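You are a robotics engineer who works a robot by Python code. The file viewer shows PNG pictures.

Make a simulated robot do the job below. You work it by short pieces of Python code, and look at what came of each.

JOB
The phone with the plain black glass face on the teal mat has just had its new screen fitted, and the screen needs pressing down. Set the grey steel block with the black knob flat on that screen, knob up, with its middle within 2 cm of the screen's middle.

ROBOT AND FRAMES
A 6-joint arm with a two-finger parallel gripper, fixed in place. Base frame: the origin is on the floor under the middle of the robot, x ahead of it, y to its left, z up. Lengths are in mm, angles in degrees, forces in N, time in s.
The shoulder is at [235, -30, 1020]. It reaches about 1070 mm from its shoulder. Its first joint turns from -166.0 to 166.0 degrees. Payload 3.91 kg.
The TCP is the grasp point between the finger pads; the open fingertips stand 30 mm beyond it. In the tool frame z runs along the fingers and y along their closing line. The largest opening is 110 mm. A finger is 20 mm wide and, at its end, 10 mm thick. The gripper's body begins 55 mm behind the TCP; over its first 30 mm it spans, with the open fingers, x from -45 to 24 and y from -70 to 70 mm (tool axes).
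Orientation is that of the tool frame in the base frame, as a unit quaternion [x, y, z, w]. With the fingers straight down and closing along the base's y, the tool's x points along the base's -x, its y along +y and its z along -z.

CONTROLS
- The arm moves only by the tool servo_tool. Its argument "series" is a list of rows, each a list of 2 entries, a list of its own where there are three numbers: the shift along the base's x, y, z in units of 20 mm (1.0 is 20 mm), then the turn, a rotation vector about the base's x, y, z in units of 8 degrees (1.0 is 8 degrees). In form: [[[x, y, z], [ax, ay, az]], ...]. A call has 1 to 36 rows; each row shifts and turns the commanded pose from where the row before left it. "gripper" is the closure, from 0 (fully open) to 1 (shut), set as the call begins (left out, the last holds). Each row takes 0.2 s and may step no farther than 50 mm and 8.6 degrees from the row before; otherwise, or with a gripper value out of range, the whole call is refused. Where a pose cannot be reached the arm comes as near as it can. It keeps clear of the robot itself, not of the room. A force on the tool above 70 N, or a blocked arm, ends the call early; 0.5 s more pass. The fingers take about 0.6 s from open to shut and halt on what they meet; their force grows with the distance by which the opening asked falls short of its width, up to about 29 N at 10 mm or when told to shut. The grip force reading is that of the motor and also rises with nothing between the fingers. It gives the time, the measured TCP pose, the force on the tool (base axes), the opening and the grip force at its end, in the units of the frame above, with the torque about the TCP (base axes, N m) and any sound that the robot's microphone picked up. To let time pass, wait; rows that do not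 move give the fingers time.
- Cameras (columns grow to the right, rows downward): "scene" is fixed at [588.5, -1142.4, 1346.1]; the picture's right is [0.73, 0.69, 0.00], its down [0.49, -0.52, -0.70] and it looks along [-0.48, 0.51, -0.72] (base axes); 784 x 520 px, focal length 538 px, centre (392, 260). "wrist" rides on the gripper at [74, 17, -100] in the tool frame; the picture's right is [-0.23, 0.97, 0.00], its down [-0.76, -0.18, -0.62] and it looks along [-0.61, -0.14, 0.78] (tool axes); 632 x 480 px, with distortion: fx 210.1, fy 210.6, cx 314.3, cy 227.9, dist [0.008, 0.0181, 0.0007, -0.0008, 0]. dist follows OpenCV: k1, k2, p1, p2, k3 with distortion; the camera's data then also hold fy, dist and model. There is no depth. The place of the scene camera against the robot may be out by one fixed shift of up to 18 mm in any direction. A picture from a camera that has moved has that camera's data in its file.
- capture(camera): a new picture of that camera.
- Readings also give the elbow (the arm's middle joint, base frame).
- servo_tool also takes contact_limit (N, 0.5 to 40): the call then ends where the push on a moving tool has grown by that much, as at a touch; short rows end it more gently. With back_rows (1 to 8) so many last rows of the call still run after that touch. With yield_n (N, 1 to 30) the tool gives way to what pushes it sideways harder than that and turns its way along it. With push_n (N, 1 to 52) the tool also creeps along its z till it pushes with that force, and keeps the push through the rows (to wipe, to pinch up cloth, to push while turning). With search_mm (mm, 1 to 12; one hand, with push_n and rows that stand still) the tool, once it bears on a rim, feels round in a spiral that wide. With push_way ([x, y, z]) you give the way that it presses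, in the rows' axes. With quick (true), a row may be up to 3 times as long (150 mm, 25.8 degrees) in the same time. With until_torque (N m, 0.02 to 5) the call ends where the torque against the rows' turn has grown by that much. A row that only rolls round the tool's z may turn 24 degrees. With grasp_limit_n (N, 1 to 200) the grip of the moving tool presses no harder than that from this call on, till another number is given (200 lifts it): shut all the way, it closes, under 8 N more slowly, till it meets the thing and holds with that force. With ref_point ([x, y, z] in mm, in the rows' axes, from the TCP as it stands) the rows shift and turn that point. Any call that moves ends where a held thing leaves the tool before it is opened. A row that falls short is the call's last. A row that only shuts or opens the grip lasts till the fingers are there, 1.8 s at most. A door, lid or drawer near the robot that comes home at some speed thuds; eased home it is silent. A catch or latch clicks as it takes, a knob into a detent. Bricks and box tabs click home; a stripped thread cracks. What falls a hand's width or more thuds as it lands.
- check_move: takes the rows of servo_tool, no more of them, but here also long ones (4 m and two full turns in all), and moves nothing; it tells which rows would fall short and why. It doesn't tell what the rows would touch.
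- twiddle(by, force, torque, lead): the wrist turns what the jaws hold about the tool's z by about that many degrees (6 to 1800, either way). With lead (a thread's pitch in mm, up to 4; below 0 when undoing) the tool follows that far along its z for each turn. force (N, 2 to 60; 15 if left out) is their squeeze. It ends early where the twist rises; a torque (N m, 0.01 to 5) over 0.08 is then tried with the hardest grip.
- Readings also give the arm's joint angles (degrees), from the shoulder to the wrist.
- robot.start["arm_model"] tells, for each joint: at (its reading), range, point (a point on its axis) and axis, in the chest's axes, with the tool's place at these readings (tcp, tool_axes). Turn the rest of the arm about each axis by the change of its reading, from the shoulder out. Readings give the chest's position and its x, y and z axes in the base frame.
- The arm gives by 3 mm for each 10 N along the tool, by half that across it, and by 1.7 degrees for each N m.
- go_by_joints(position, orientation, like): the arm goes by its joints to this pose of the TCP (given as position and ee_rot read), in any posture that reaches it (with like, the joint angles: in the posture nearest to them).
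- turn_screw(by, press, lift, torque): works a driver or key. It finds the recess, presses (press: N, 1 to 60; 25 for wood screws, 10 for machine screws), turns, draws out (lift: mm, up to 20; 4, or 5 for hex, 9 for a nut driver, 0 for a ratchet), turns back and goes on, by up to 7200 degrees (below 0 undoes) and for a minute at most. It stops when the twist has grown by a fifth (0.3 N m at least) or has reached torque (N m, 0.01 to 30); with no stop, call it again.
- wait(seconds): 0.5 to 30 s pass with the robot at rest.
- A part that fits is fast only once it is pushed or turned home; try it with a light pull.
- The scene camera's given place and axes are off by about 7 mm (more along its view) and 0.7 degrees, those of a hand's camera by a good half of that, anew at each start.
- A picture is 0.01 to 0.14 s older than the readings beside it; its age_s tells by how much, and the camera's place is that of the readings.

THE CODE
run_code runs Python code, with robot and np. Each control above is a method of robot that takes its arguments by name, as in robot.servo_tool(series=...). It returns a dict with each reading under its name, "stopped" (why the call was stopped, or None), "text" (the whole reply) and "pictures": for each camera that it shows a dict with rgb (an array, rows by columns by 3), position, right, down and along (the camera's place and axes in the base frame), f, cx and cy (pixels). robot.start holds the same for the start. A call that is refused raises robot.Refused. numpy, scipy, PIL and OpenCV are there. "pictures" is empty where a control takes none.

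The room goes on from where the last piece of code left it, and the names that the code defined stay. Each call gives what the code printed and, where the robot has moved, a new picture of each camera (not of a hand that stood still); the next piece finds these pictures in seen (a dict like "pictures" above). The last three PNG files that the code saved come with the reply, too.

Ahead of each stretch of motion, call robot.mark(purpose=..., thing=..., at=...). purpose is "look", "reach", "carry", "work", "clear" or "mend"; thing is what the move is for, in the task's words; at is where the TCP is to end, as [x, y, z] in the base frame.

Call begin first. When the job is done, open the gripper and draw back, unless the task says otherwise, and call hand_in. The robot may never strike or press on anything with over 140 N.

Request:
begin()

```text
The code runs in /workdir/runs/start0.
t: 0.0
position: [-122.8, -559.9, 939.2]
ee_rot: [0.001, 1.0, 0.001, -0.001]
force: [-0.8, -0.1, -0.8]
moment: [0.0, 0.0, -0.01]
width: 109.8
gripper_force: 0.1
joint angles: [124.0, 32.3, 0.0, 93.2, -0.1, 54.4, -124.0]
elbow: [85.4, -247.8, 1364.0]
chest position: [236.2, -0.8, 1020.5]
chest axes: [[1.0, 0.0, 0.0], [0.0, 1.0, 0.0001], [0.0, -0.0001, 1.0]]
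at 0 s; pictures: scene, wrist
```

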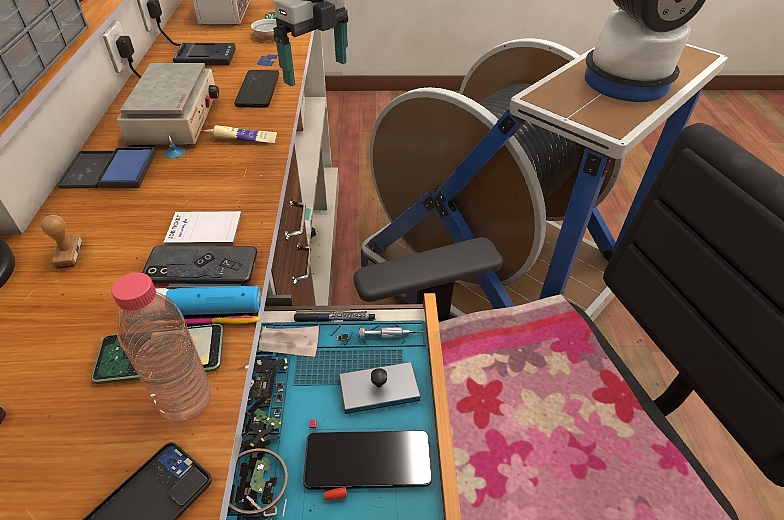

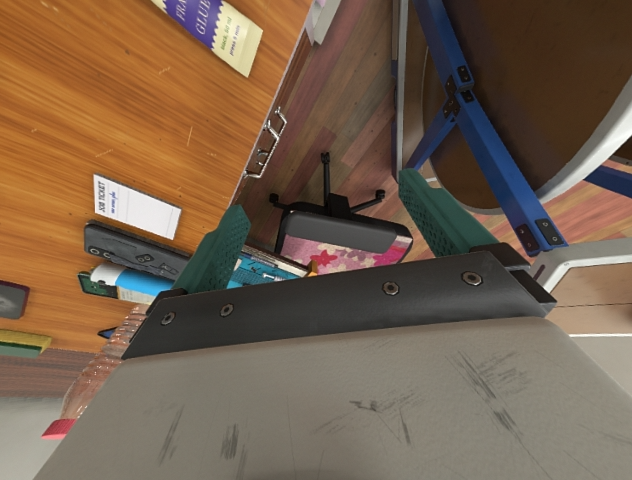

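```python
from PIL import Image
import cv2
s=robot.start
for k,v in s.items():
    if k!='pictures': print(k,v)
P=s['pictures']
for n,p in P.items():
    print(n,{k:v for k,v in p.items() if k!='rgb'})
im=Image.fromarray(P['scene']['rgb'])
im.crop((220,280,480,520)).resize((1300,1200),Image.LANCZOS).save('a.png')
im.resize((1568,1040),Image.LANCZOS).save('b.png')
Image.fromarray(P['wrist']['rgb']).resize((1264,960),Image.LANCZOS).save('c.png')
```

```text
stopped None
text t: 0.0
position: [-122.8, -559.9, 939.2]
ee_rot: [0.001, 1.0, 0.001, -0.001]
force: [-0.8, -0.1, -0.8]
moment: [0.0, 0.0, -0.01]
width: 109.8
gripper_force: 0.1
joint angles: [124.0, 32.3, 0.0, 93.2, -0.1, 54.4, -124.0]
elbow: [85.4, -247.8, 1364.0]
chest position: [236.2, -0.8, 1020.5]
chest axes: [[1.0, 0.0, 0.0], [0.0, 1.0, 0.0001], [0.0, -0.0001, 1.0]]
t 0.0
position [-122.8, -559.9, 939.2]
ee_rot [0.001, 1.0, 0.001, -0.001]
force [-0.8, -0.1, -0.8]
moment [0.0, 0.0, -0.01]
width 109.8
gripper_force 0.1
joint angles [124.0, 32.3, 0.0, 93.2, -0.1, 54.4, -124.0]
elbow [85.4, -247.8, 1364.0]
chest position [236.2, -0.8, 1020.5]
chest axes [[1.0, 0.0, 0.0], [0.0, 1.0, 0.0001], [0.0, -0.0001, 1.0]]
arm_model {'at': [124.05, 32.34, 0.0, 93.17, -0.08, 54.45, -123.98], 'range': [[-164.0, 164.0], [-84.0, 118.0], [0.0, 0.0], [2.0, 147.0], [-164.0, 164.0], [-115.0, 115.0], [-172.0, 172.0]], 'point': [[0.0, -29.9, -149.9], [0.0, -29.9, 0.1], [-38.7, -87.0, 109.1], [-148.4, -249.4, 341.3], [-224.6, -362.1, 295.1], [-357.9, -559.4, 125.2], [-358.0, -559.4, 55.2]], 'axis': [[0.0, -0.0001, -1.0], [0.8286, -0.5599, 0.0001], [0.0, 0.0, 0.0], [0.8286, -0.5599, 0.0001], [-0.4557, -0.6745, -0.5808], [0.829, -0.5592, -0.001], [-0.0013, -0.0001, -1.0]], 'slides': [False, False, False, False, False, False, False], 'tcp':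 [-358.1, -559.4, -79.8], 'tool_axes': [[-1.0, 0.0005, 0.0013], [0.0005, 1.0, -0.0001], [-0.0013, -0.0001, -1.0]]}
scene {'position': array([  588.5, -1142.4,  1346.1]), 'right': array([0.7285, 0.685 , 0.    ]), 'down': array([ 0.49  , -0.5211, -0.6989]), 'along': array([-0.4787,  0.5091, -0.7153]), 'f': 538.5, 'cx': 392.0, 'cy': 260.0, 'age_s': 0.04}
wrist {'position': array([-196.6, -542.2, 1040.1]), 'right': array([2.283e-01, 9.736e-01, 1.000e-04]), 'down': array([ 0.7618, -0.1786,  0.6227]), 'along': array([ 0.6063, -0.1421, -0.7824]), 'f': 210.1, 'cx': 314.3, 'cy': 227.9, 'fy': 210.6, 'dist': array([ 0.008 ,  0.0181,  0.0007, -0.0008,  0.    ]), 'model': 'radial', 'age_s': 0.049}
at 0 s; pictures: a.png, b.png, c.png
```

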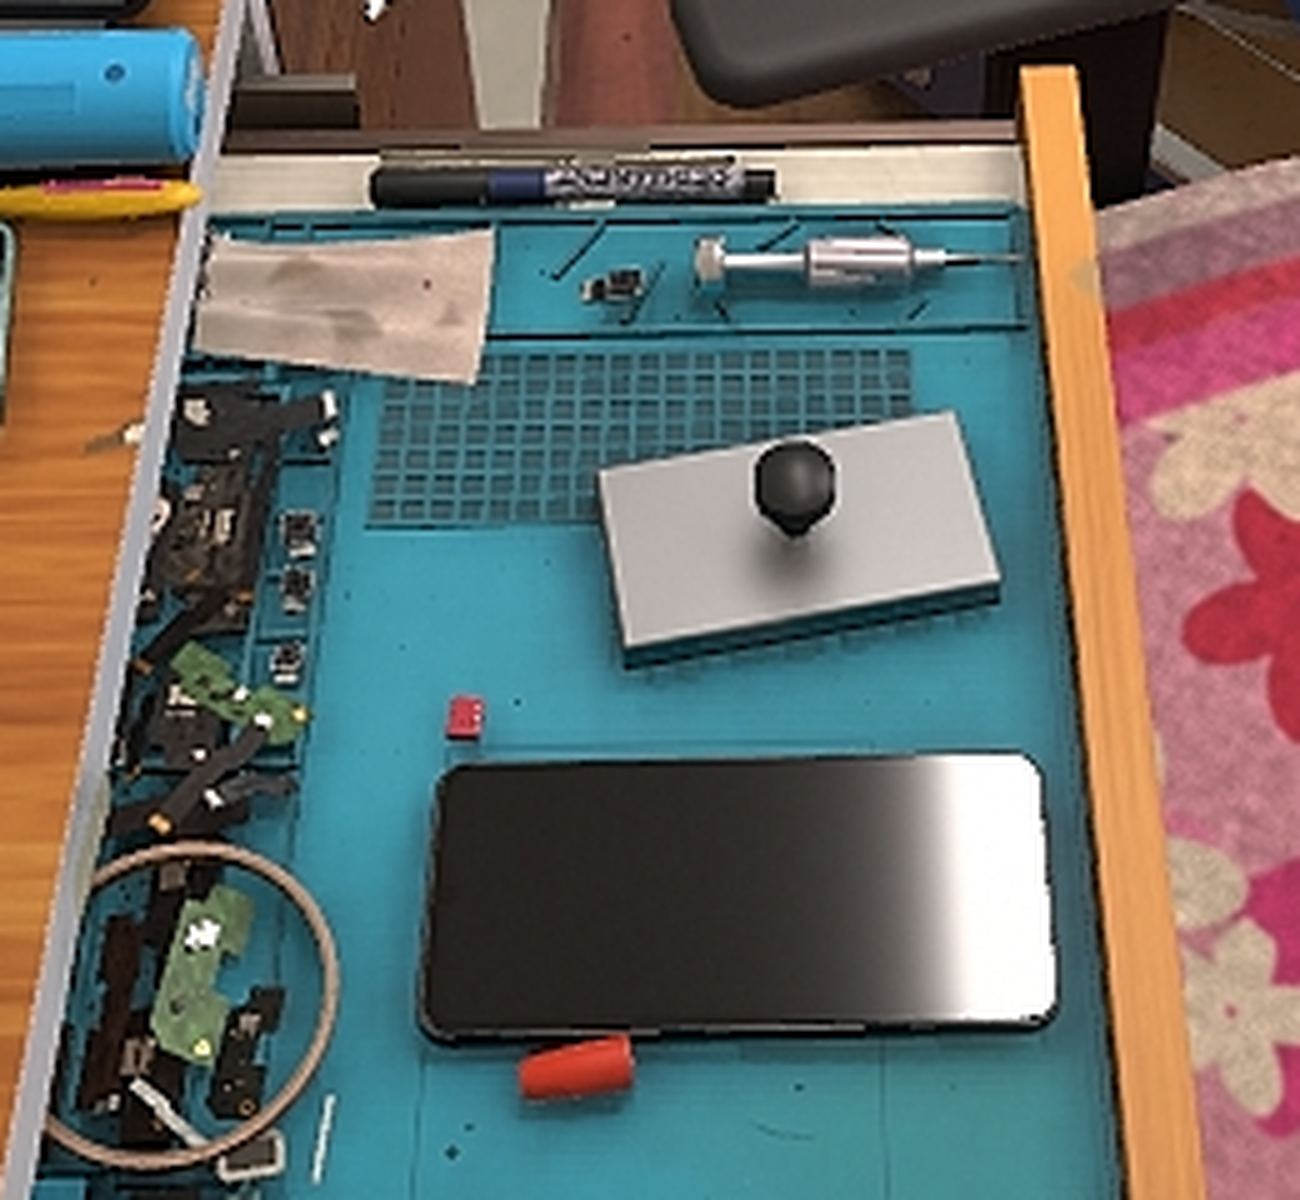

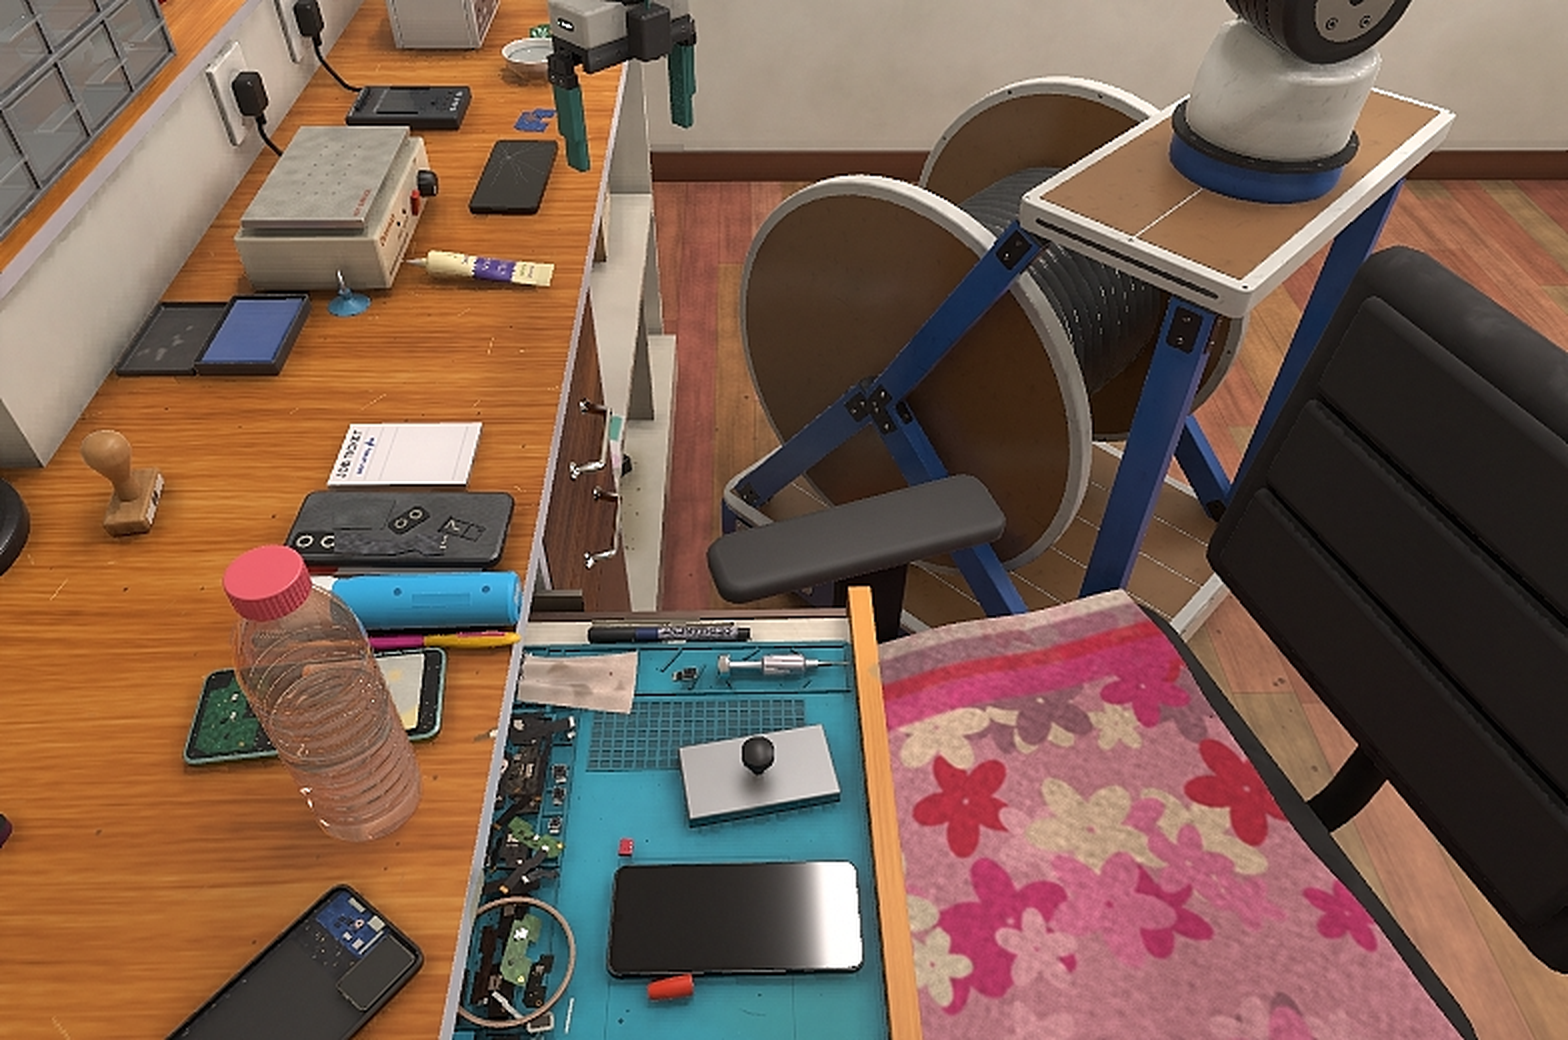

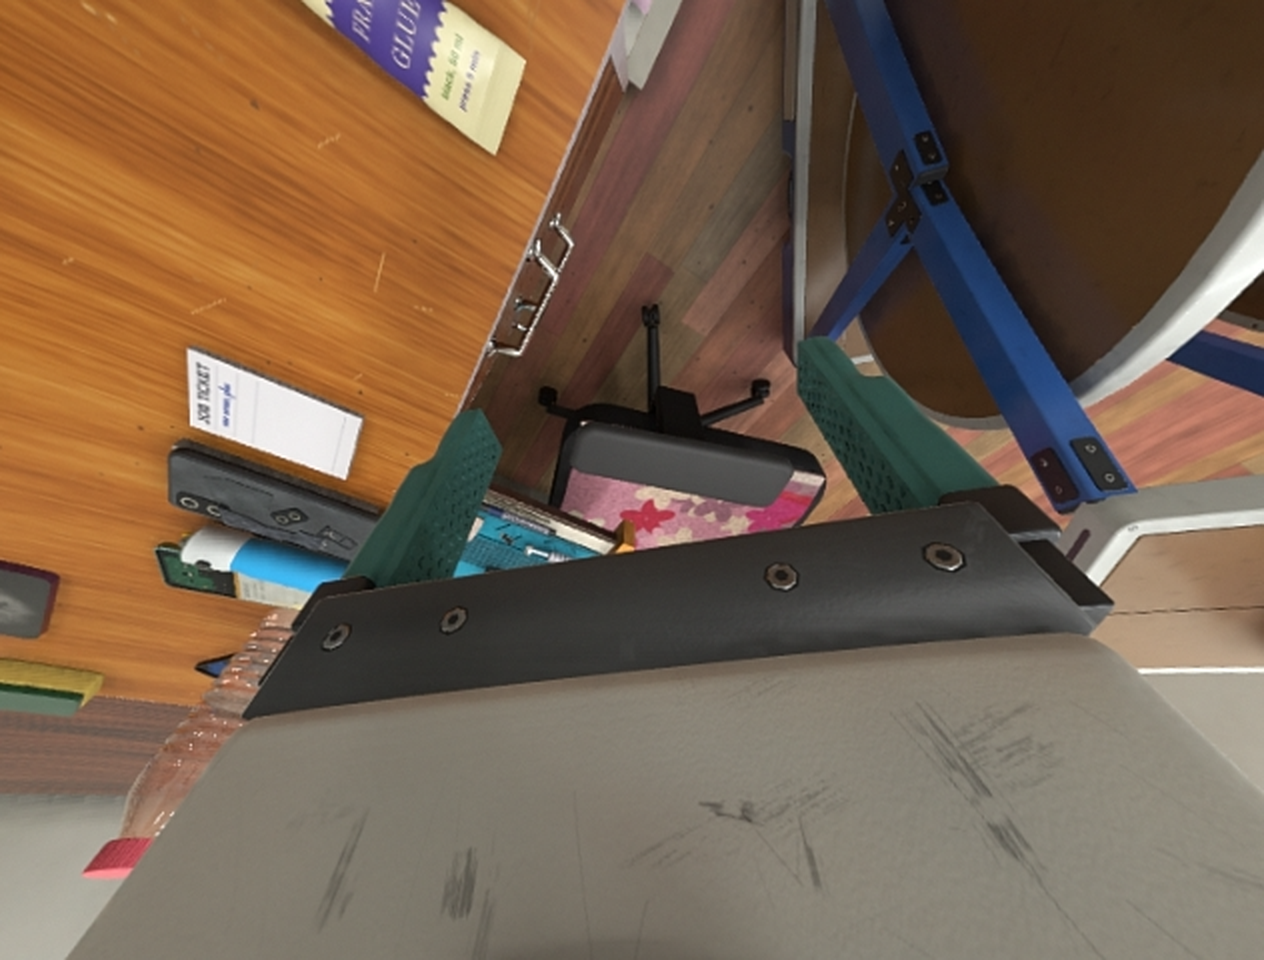

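```python
def ray(p,uv):
    u,v=uv
    if 'dist' in p:
        K=np.array([[p['f'],0,p['cx']],[0,p['fy'],p['cy']],[0,0,1.]])
        x,y=cv2.undistortPoints(np.array([[[u,v]]],float),K,np.array(p['dist']))[0,0]
    else:
        x=(u-p['cx'])/p['f'];y=(v-p['cy'])/p['f']
    d=np.array(p['along'])+x*np.array(p['right'])+y*np.array(p['down'])
    return np.array(p['position'],float),d/np.linalg.norm(d)
def tri(*obs):
    A=np.zeros((3,3));b=np.zeros(3);R=[]
    for p,uv in obs:
        o,d=ray(p,uv);M=np.eye(3)-np.outer(d,d);A+=M;b+=M@o;R.append((o,M))
    X=np.linalg.solve(A,b)
    return X.round(1),[round(float(np.linalg.norm(M@(X-o))),1) for o,M in R]
def onz(p,uv,z):
    o,d=ray(p,uv);return (o+d*(z-o[2])/d[2]).round(1)
def proj(p,X):
    d=np.array(X,float)-p['position'];c=np.array([d@p['right'],d@p['down'],d@p['along']])
    if 'dist' in p:
        K=np.array([[p['f'],0,p['cx']],[0,p['fy'],p['cy']],[0,0,1.]])
        return cv2.projectPoints(c[None],np.zeros(3),np.zeros(3),K,np.array(p['dist']))[0][0,0]
    return np.array([p['cx']+p['f']*c[0]/c[2],p['cy']+p['f']*c[1]/c[2]])
S0,W0=P['scene'],P['wrist']
for n,a,b in [('ticket1',(350,424),(189,348)),('ticket2',(482,423),(363,418)),('ticket3',(467,484),(346,479)),('ticket4',(328,485),(191,425)),('glue1',(554,264),(526,61)),('glue2',(550,286),(496,153)),('drawer',(849,588),(620,524)),('sdr',(724,664),(529,553)),('chip',(686,674),(506,539))]:
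    print(n,tri((S0,np.array(a)/2),(W0,np.array(b)/2)))
print(proj(S0,[-122.8,-559.9-60,909.2])*2,proj(S0,[-122.8,-559.9+60,909.2])*2)
Image.fromarray(W0['rgb']).crop((210,220,350,300)).resize((1400,800),Image.LANCZOS).save('c.png')
for z in (620,650,680,700):
    c=lambda u,v:onz(S0,(220+u/5,280+v/5),z)
    print(z,'block',c(598,472),c(953,410),c(1000,578),c(624,648),'phone',c(438,765),c(1040,750),c(1062,1025),c(415,1035))
```

```text
ticket1 (array([-143.8, -885.3,  751.8]), [8.0, 8.0])
ticket2 (array([ -65.1, -805.5,  751.2]), [9.5, 9.5])
ticket3 (array([ -10.6, -858.9,  753.1]), [9.3, 9.3])
ticket4 (array([ -88.8, -937.6,  753.8]), [7.6, 7.6])
glue1 (array([-235.9, -596.8,  736.8]), [9.6, 9.6])
glue2 (array([-203.9, -627.5,  739.5]), [8.9, 8.9])
drawer (array([ 218. , -657.8,  645.1]), [6.8, 6.8])
sdr (array([ 216. , -793.6,  669.1]), [14.8, 14.8])
chip (array([ 194.8, -818.3,  658.6]), [12.3, 12.3])
[596.1797538  150.30897406] [698.21284213 104.6388237 ]
620 block [ 214.  -863.5  620. ] [ 279.5 -770.6  620. ] [ 329.9 -805.5  620. ] [ 264.  -899.5  620. ] phone [ 252.1 -961.4  620. ] [ 374.9 -839.5  620. ] [ 430.4 -895.3  620. ] [  306.3 -1015.7   620. ]
650 block [ 229.5 -875.1  650. ] [ 292.3 -786.   650. ] [ 340.6 -819.5  650. ] [ 277.4 -909.5  650. ] phone [ 266.  -968.8  650. ] [ 383.7 -852.1  650. ] [ 436.9 -905.5  650. ] [  317.9 -1020.9   650. ]
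680 block [ 245.  -886.6  680. ] [ 305.  -801.3  680. ] [ 351.3 -833.4  680. ] [ 290.8 -919.5  680. ] phone [ 279.9 -976.3  680. ] [ 392.6 -864.6  680. ] [ 443.5 -915.7  680. ] [  329.6 -1026.2   680. ]
700 block [ 255.3 -894.3  700. ] [ 313.6 -811.6  700. ] [ 358.4 -842.7  700. ] [ 299.8 -926.2  700. ] phone [ 289.1 -981.3  700. ] [ 398.4 -872.9  700. ] [ 447.8 -922.6  700. ] [  337.4 -1029.7   700. ]
at 0 s; pictures: c.png
```

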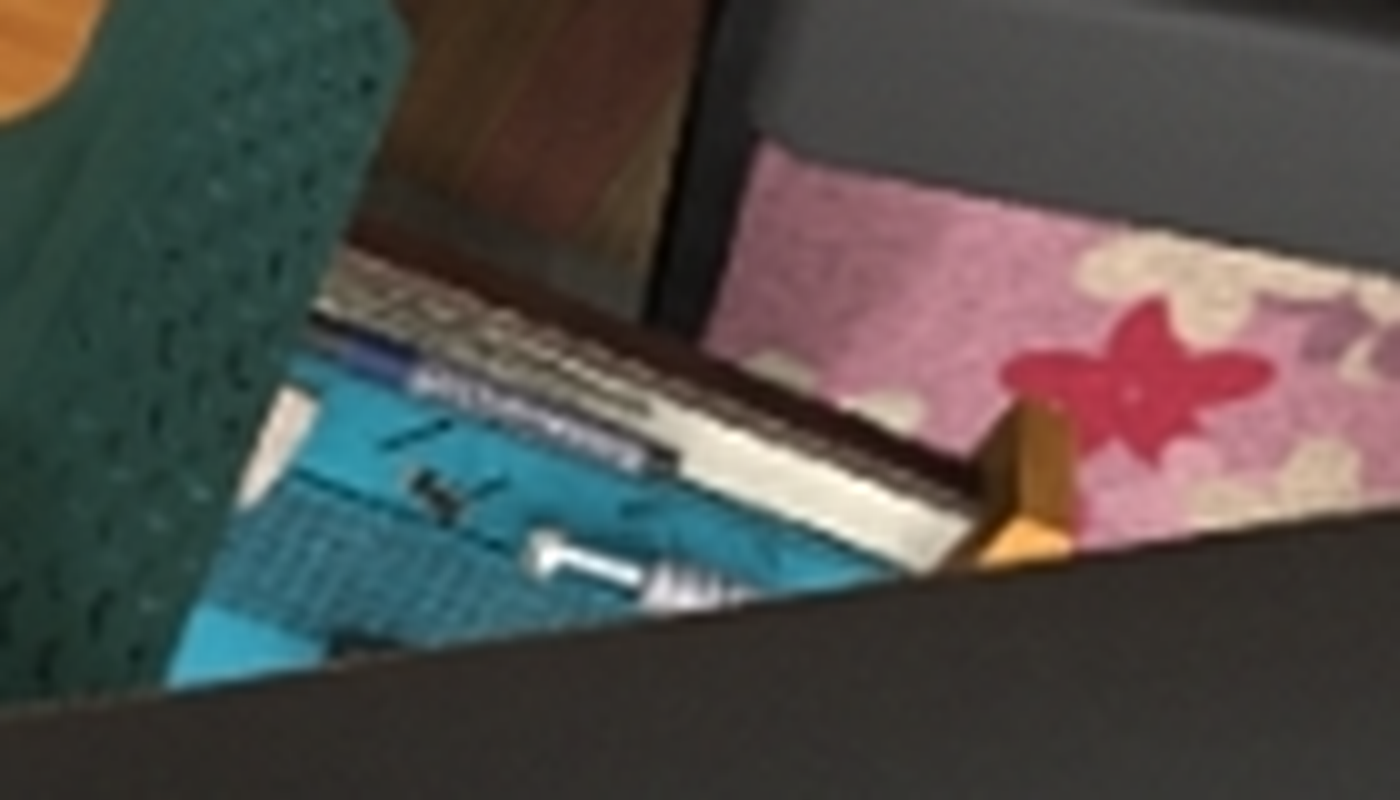

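```python
def crop(p,box,k,name):
    Image.fromarray(p['rgb']).crop(box).resize(((box[2]-box[0])*k,(box[3]-box[1])*k),Image.BICUBIC).save(name)
crop(S0,(255,0,375,100),10,'a.png')
crop(S0,(325,345,445,425),12,'b.png')
crop(W0,(200,150,460,260),6,'c.png')
```

```text
at 0 s; pictures: a.png, b.png, c.png
```

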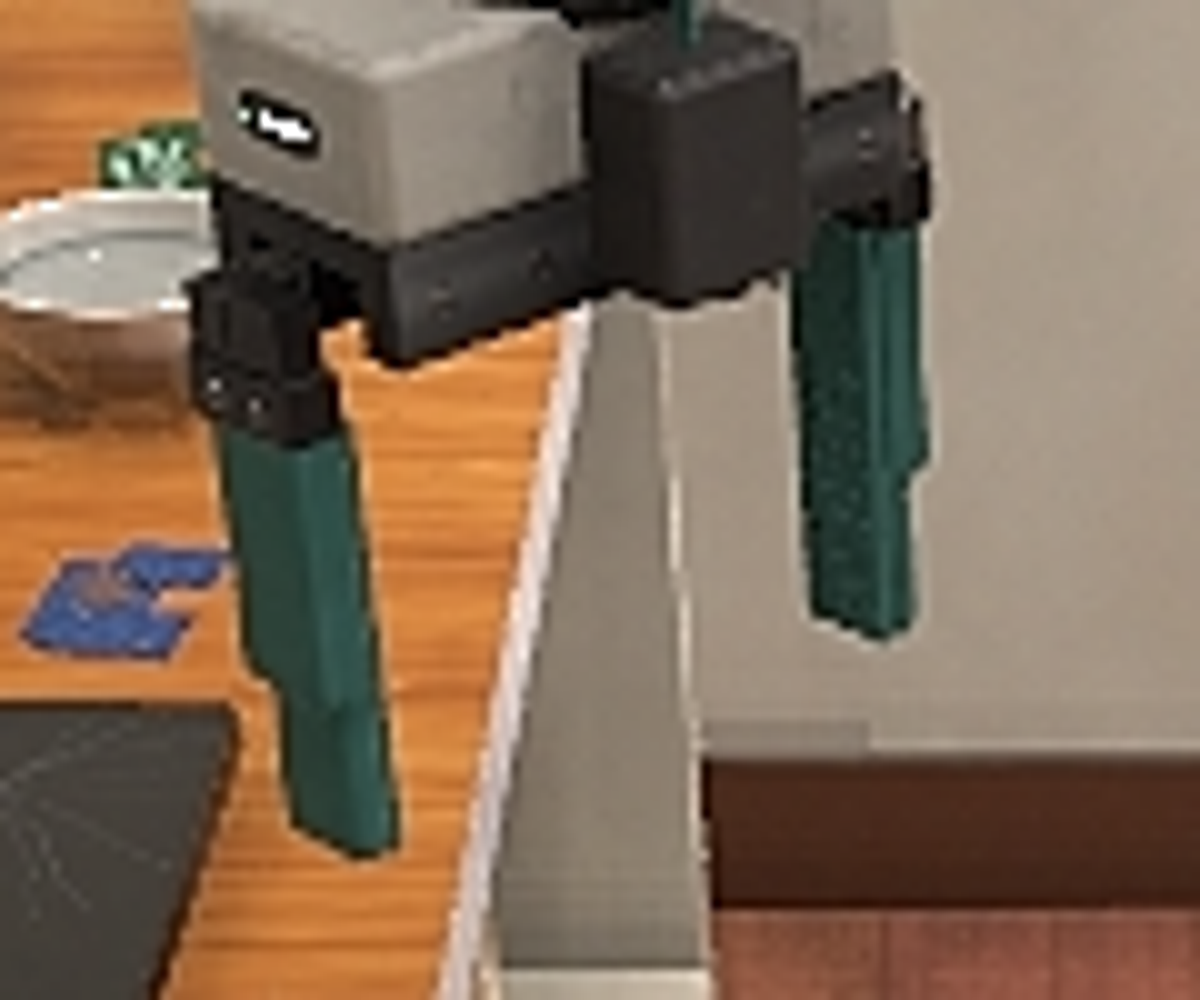

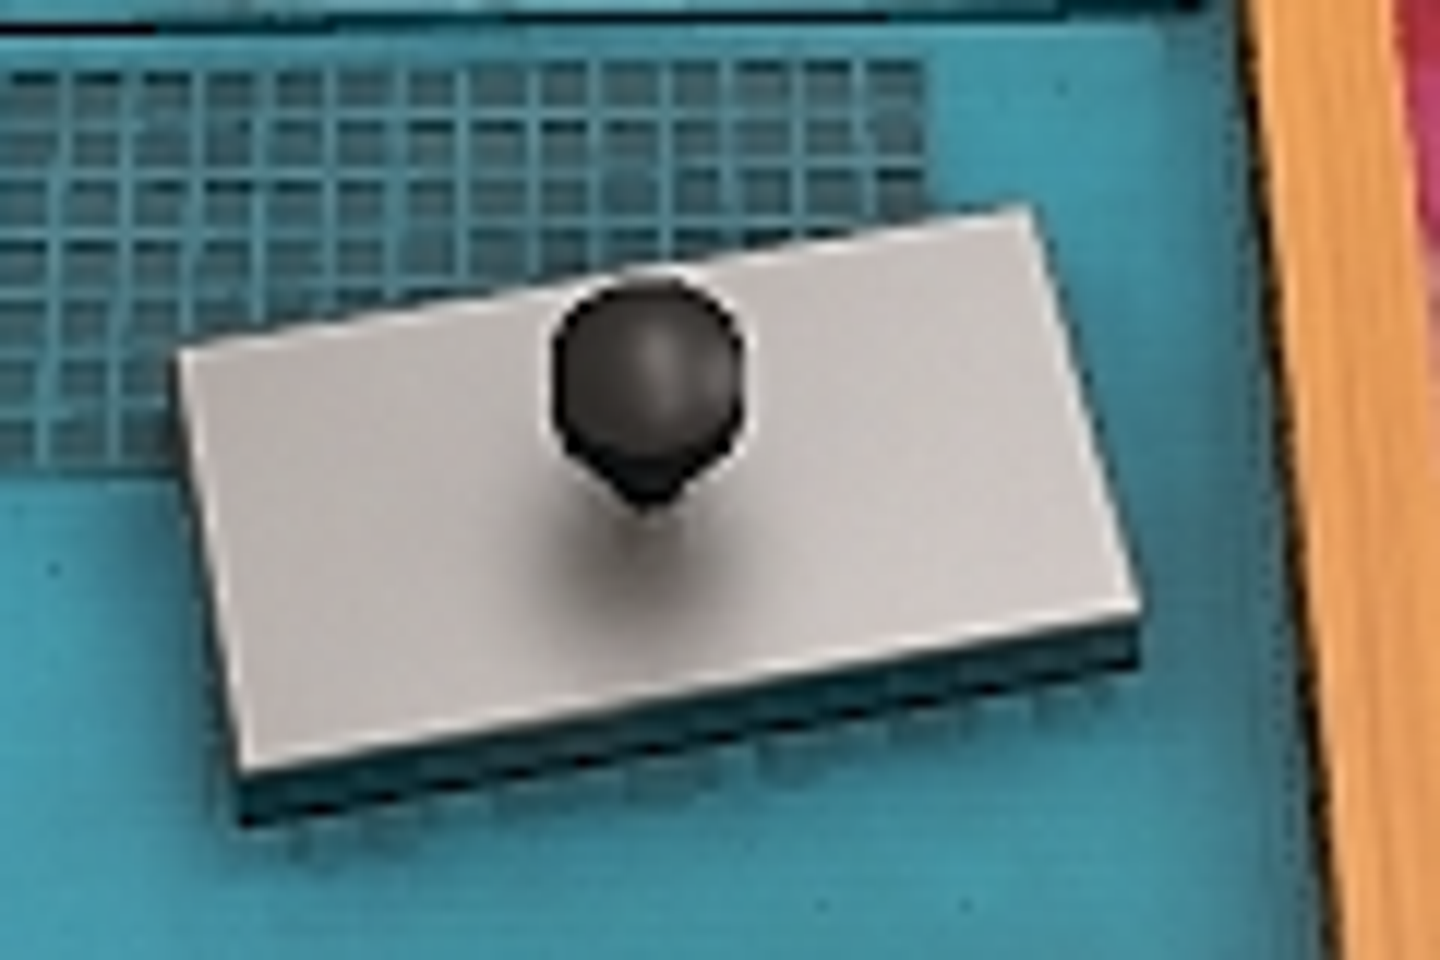

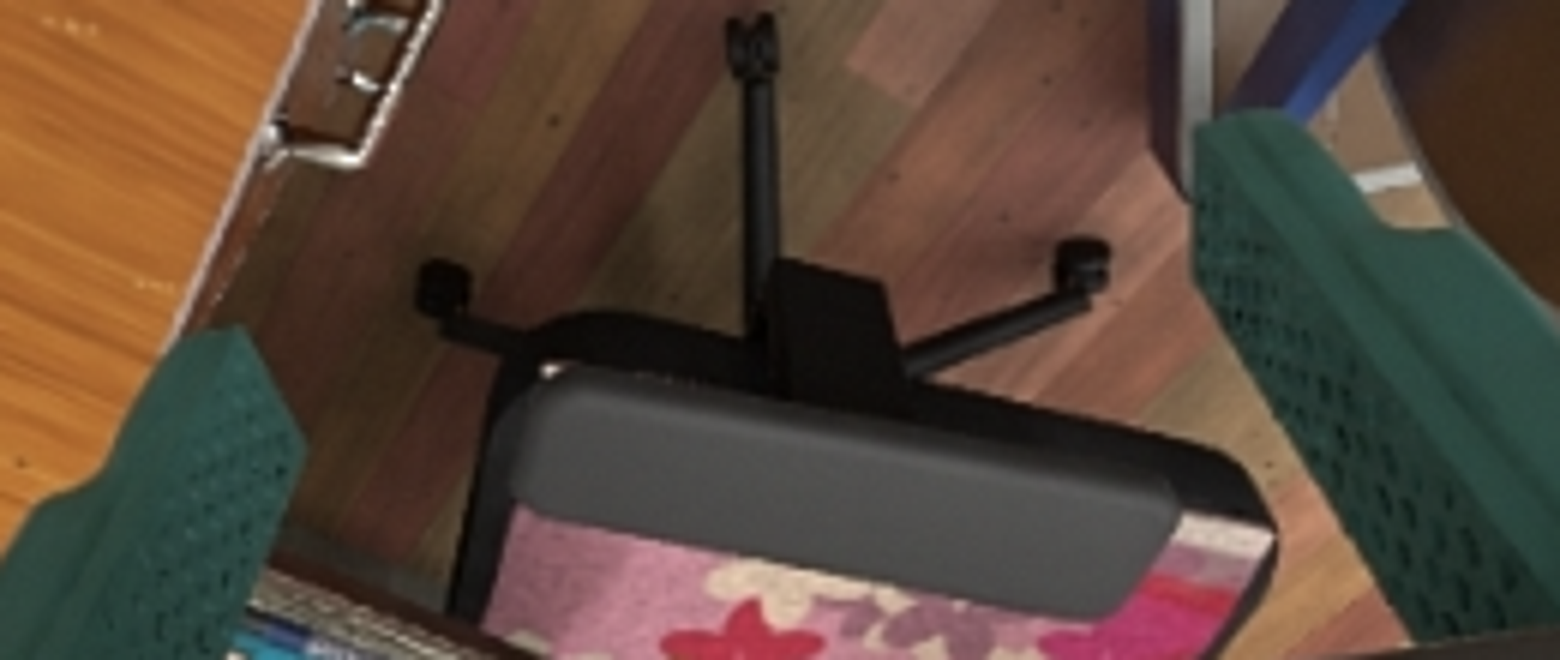

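```python
from scipy.spatial.transform import Rotation as Rot
from scipy.optimize import least_squares
def pose(r): return np.array(r['position'],float),Rot.from_quat(r['ee_rot'])
T0=pose(s)
def tp(T,v): return T[0]+T[1].apply(v)
def corr(p,c):
    q=dict(p);B=np.array([p['right'],p['down'],p['along']]).T
    c=c[6:12] if 'dist' in p else c[:6]
    B2=B@Rot.from_rotvec(np.radians(c[3:])).as_matrix()
    q['position']=np.array(p['position'])+B@c[:3];q['right'],q['down'],q['along']=B2.T
    return q
known=[(S0,(255+39.9,84.7),tp(T0,[-10,-55,30])),(S0,(255+88.3,64.1),tp(T0,[-10,55,30])),(S0,(255+81.1,61.2),tp(T0,[10,55,30])),
 (W0,(200+240/6,150+325/6),tp(T0,[10,-55,30])),(W0,(200+306/6,150+442/6),tp(T0,[-10,-55,30])),(W0,(200+1197/6,150+124/6),tp(T0,[10,55,30])),(W0,(200+1192/6,150+270/6),tp(T0,[-10,55,30]))]
h=lambda a:np.array(a)/2
ties={'t1':[(S0,h((350,424))),(W0,h((189,348)))],'t2':[(S0,h((482,423))),(W0,h((363,418)))],'t3':[(S0,h((467,484))),(W0,h((346,479)))],'t4':[(S0,h((328,485))),(W0,h((191,425)))],
'g1':[(S0,h((554,264))),(W0,h((526,61)))],'g2':[(S0,h((550,286))),(W0,h((496,153)))],
'dr':[(S0,(220+1020/5,280+66/5)),(W0,(312.2,271.8))],'sd':[(S0,(220+710/5,280+260/5)),(W0,(264,275.5))],'cloth':[(S0,(220+495/5,280+229/5)),(W0,(242,260))],'pen':[(S0,(220+776/5,280+182/5)),(W0,(278,266.2))],'flower':[(S0,h((960,804))),(W0,(323.2,259))]}
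def bundle(known,ties):
    names=list(ties);X0=np.concatenate([np.zeros(12)]+[tri(*ties[n])[0] for n in names])
    sig=np.array([11,11,13,.5,.5,.5,2.5,2.5,3,.3,.3,.3])
    def f(x):
        c=x[:12];r=[c/sig]
        for p,uv,X in known:r.append((proj(corr(p,c),X)-uv)/0.8)
        for i,n in enumerate(names):
            for p,uv in ties[n]:r.append((proj(corr(p,c),x[12+3*i:15+3*i])-uv)/0.6)
        return np.concatenate(r)
    o=least_squares(f,X0,loss='soft_l1')
    print('c',o.x[:12].round(2));print('res',o.fun[12:].round(1))
    return o.x[:12],{n:o.x[12+3*i:15+3*i].round(1) for i,n in enumerate(names)}
C,pts=bundle(known,ties);print(pts)
Sc=corr(S0,C)
bpx=[(325+u/12,345+v/12) for u,v in [(177,352),(1030,205),(1142,608),(243,774)]]
for z in (650,660,670,680):
    b=np.array([onz(Sc,q,z) for q in bpx]);print(z,b.mean(0),np.linalg.norm(b-np.roll(b,1,0),axis=1),np.degrees(np.arctan2(*(b[1]-b[0]+b[2]-b[3])[1::-1])),'ball',onz(Sc,(325+648/12,345+380/12),z+20),'phone',onz(Sc,(368,458.3),z-3))
print('bottle',onz(Sc,(183,398),745),onz(Sc,(133,288),930),'edge',onz(Sc,(240,420),745))
```

```text
c [ 8.54 -7.84  4.5   0.63  0.59 -0.79 -2.42 -2.14  1.43  0.06 -0.26 -0.07]
res [ 1.   0.1  0.   0.1 -0.3 -0.7 -0.1 -1.7  0.5  1.  -0.5 -1.4 -0.1  1.7
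  1.2  0.4 -0.5 -0.   0.3  0.1 -0.3 -0.1 -0.2 -0.   0.2  0.  -0.2 -0.1
  0.1  0.   0.   0.  -0.  -0.  -1.  -0.1  0.4  0.1 -0.   0.   0.   0.
 -0.1  0.   0.1  0.  -0.5  0.   0.8  0.2 -0.2  0.   0.3  0.1  0.4 -0.2
 -1.2 -0.4]
{'t1': array([-144.2, -867.7,  760.6]), 't2': array([ -68.1, -790.2,  760.5]), 't3': array([ -15. , -843. ,  760.5]), 't4': array([ -91.3, -920. ,  760.9]), 'g1': array([-229.4, -589.2,  755.5]), 'g2': array([-200.1, -618.4,  756.3]), 'dr': array([ 226.1, -651.9,  673.5]), 'sd': array([ 210.2, -781.2,  674.7]), 'cloth': array([ 148.2, -816.7,  667.6]), 'pen': array([ 196.3, -738. ,  662.8]), 'flower': array([ 370.9, -649.9,  494.6])}
650 [ 285.1 -819.1  650. ] [ 59.78770777 110.39587855  59.55845868 110.72583258] 55.57688548051034 ball [ 283.8 -818.4  670. ] phone [ 352.  -909.3  647. ]
660 [ 289.425 -823.525  660.   ] [ 58.98508286 108.81475084  58.78043892 109.28371333] 55.574010370843844 ball [ 288.3 -823.   680. ] phone [ 355.4 -912.5  657. ]
670 [ 293.8 -828.   670. ] [ 58.06728855 107.23362346  57.83813621 107.56360909] 55.584895454628054 ball [ 292.8 -827.6  690. ] phone [ 358.8 -915.6  667. ]
680 [ 298.125 -832.45   680.   ] [ 57.26464878 105.65249642  57.11716029 106.03895511] 55.56675060096612 ball [ 297.3 -832.2  700. ] phone [ 362.1 -918.8  677. ]
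bottle [  162.8 -1045.5   745. ] [  143.6 -1038.3   930. ] edge [  238.9 -1013.9   745. ]
at 0 s; pictures: none, as the robot has not moved
```

```python
def ori(yaw,lean):
    a,l=np.radians([yaw,lean]);hd=np.array([np.cos(a),np.sin(a),0]);up=np.array([0,0,1.])
    x=hd*np.cos(l)-up*np.sin(l);z=-hd*np.sin(l)-up*np.cos(l)
    return Rot.from_matrix(np.array([x,np.cross(z,x),z]).T)
def row(A,B): return [((B[0]-A[0])/20).tolist(),(np.degrees((B[1]*A[1].inv()).as_rotvec())/8).tolist()]
for lean in (10,15,20,25):
    R1,R2=ori(115,lean),ori(104,lean)
    g=np.array([293,-828,690.])-R1.apply([0,0,20]);p=np.array([362,-919,705.])-R2.apply([0,0,20])
    L=[T0,(g-R1.apply([0,0,80]),R1),(g,R1),(g+[0,0,40],R1),(p+[0,0,30],R2),(p,R2),(p-R2.apply([0,0,100]),R2)]
    print(lean,robot.check_move(series=[row(a,b) for a,b in zip(L,L[1:])])['text'],[round(np.linalg.norm(tp(T,[0,0,-205])-[236.2,-30.7,1020.5])) for T in L])
```

```text
10 every row is in reach [651, 751, 771, 766, 861, 863, 841]
15 every row is in reach [651, 727, 754, 749, 842, 845, 814]
20 every row is in reach [651, 704, 738, 732, 824, 827, 787]
25 every row is in reach [651, 683, 722, 717, 807, 810, 761]
at 0 s; pictures: scene, wrist
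```

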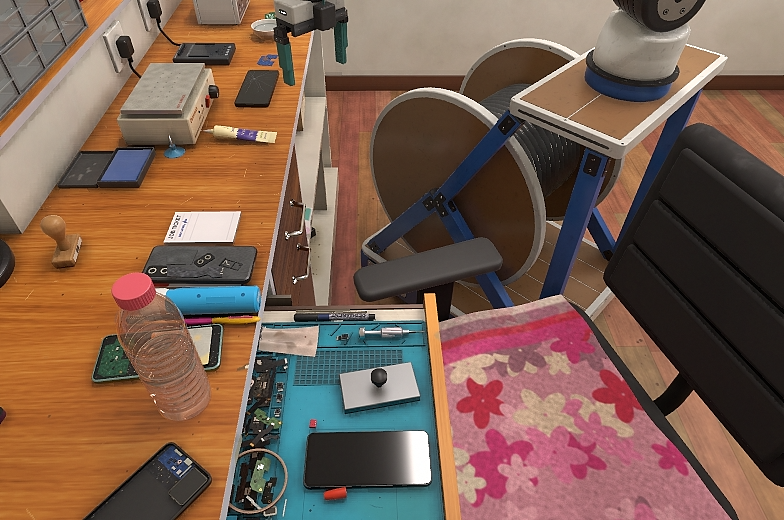

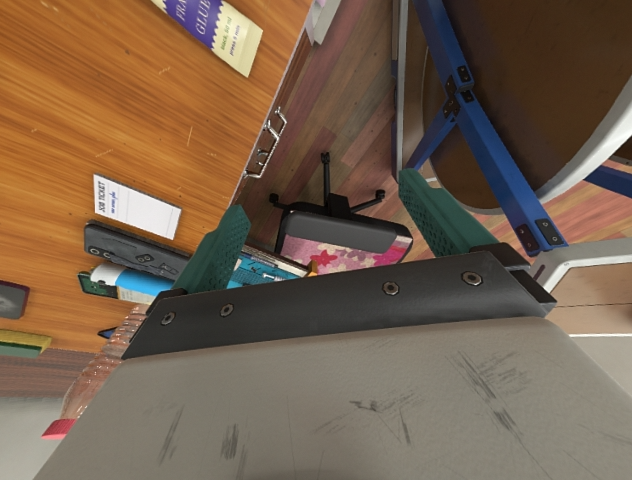

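```python
def path(A,B,n,ctrl=None):
    t=np.linspace(0,1,n+1);u=t*t*(3-2*t);rv=(B[1]*A[1].inv()).as_rotvec()
    cp=[A[0]]+[np.array(c,float) for c in (ctrl or [])]+[B[0]]
    def bez(w):
        q=cp
        while len(q)>1:q=[(1-w)*a+w*b for a,b in zip(q,q[1:])]
        return q[0]
    L=[(bez(w),Rot.from_rotvec(rv*w)*A[1]) for w in u]
    return [row(a,b) for a,b in zip(L,L[1:])]
R1=ori(115,18)
g=np.array([293,-828,690.])-R1.apply([0,0,20])
pre=(g-R1.apply([0,0,70]),R1)
rows=path(T0,pre,20,[pre[0]+[-60,70,130]])
print(pre[0],max(np.linalg.norm(r[0])*20 for r in rows),max(np.linalg.norm(r[1])*8 for r in rows))
ck=robot.check_move(series=rows)['text'];print(ck)
if 'every row' in ck:
    robot.mark(purpose='reach',thing='grey steel block with the black knob',at=pre[0].tolist())
    r=robot.servo_tool(series=rows,gripper=0.5);print(r['text'])
```

```text
[ 281.24633975 -802.79419425  775.59508647] 41.75765414872029 5.017003584986455
every row is in reach
t: 4.3
position: [280.9, -802.9, 776.5]
ee_rot: [0.528, 0.835, -0.084, 0.132]
force: [-0.5, -0.2, -0.3]
moment: [0.01, -0.02, 0.0]
width: 54.6
gripper_force: 0.1
joint angles: [88.5, 54.5, 0.0, 78.9, 14.0, 30.8, -34.9]
elbow: [245.7, -401.3, 1234.7]
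joints allow a turn about the tool's z of: [200.0, -130.0]
chest position: [236.3, -0.9, 1020.5]
chest axes: [[1.0, 0.0, -0.0001], [0.0, 1.0, 0.0002], [0.0001, -0.0002, 1.0]]
at 4 s; pictures: scene, wrist
```

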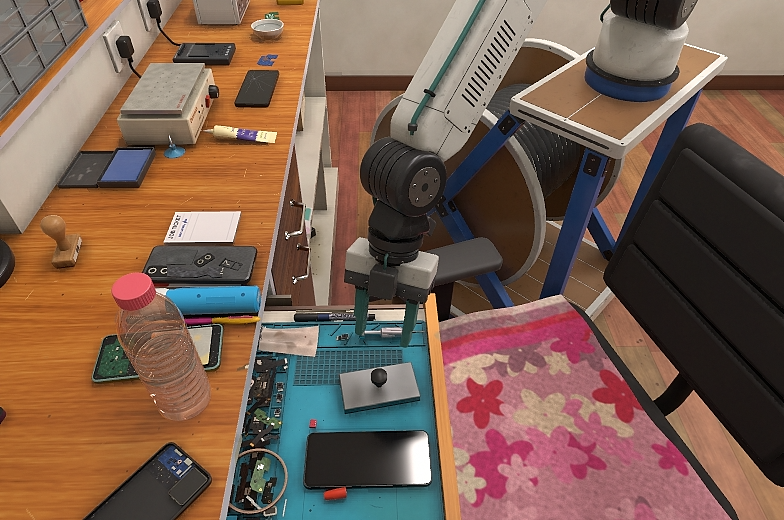

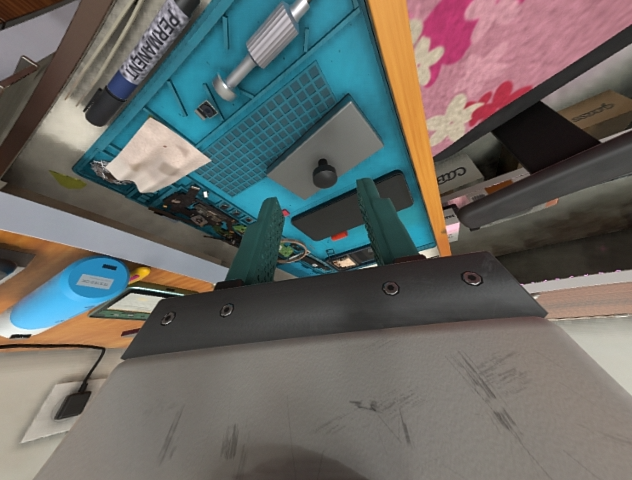

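```python
S1,W1=seen['scene'],seen['wrist'];T1=pose(r)
crop(S1,(295,300,445,430),9,'a.png')
crop(W1,(250,80,430,280),7,'b.png')
crop(W1,(90,40,350,210),6,'c.png')
```

```text
at 4 s; pictures: a.png, b.png, c.png
```

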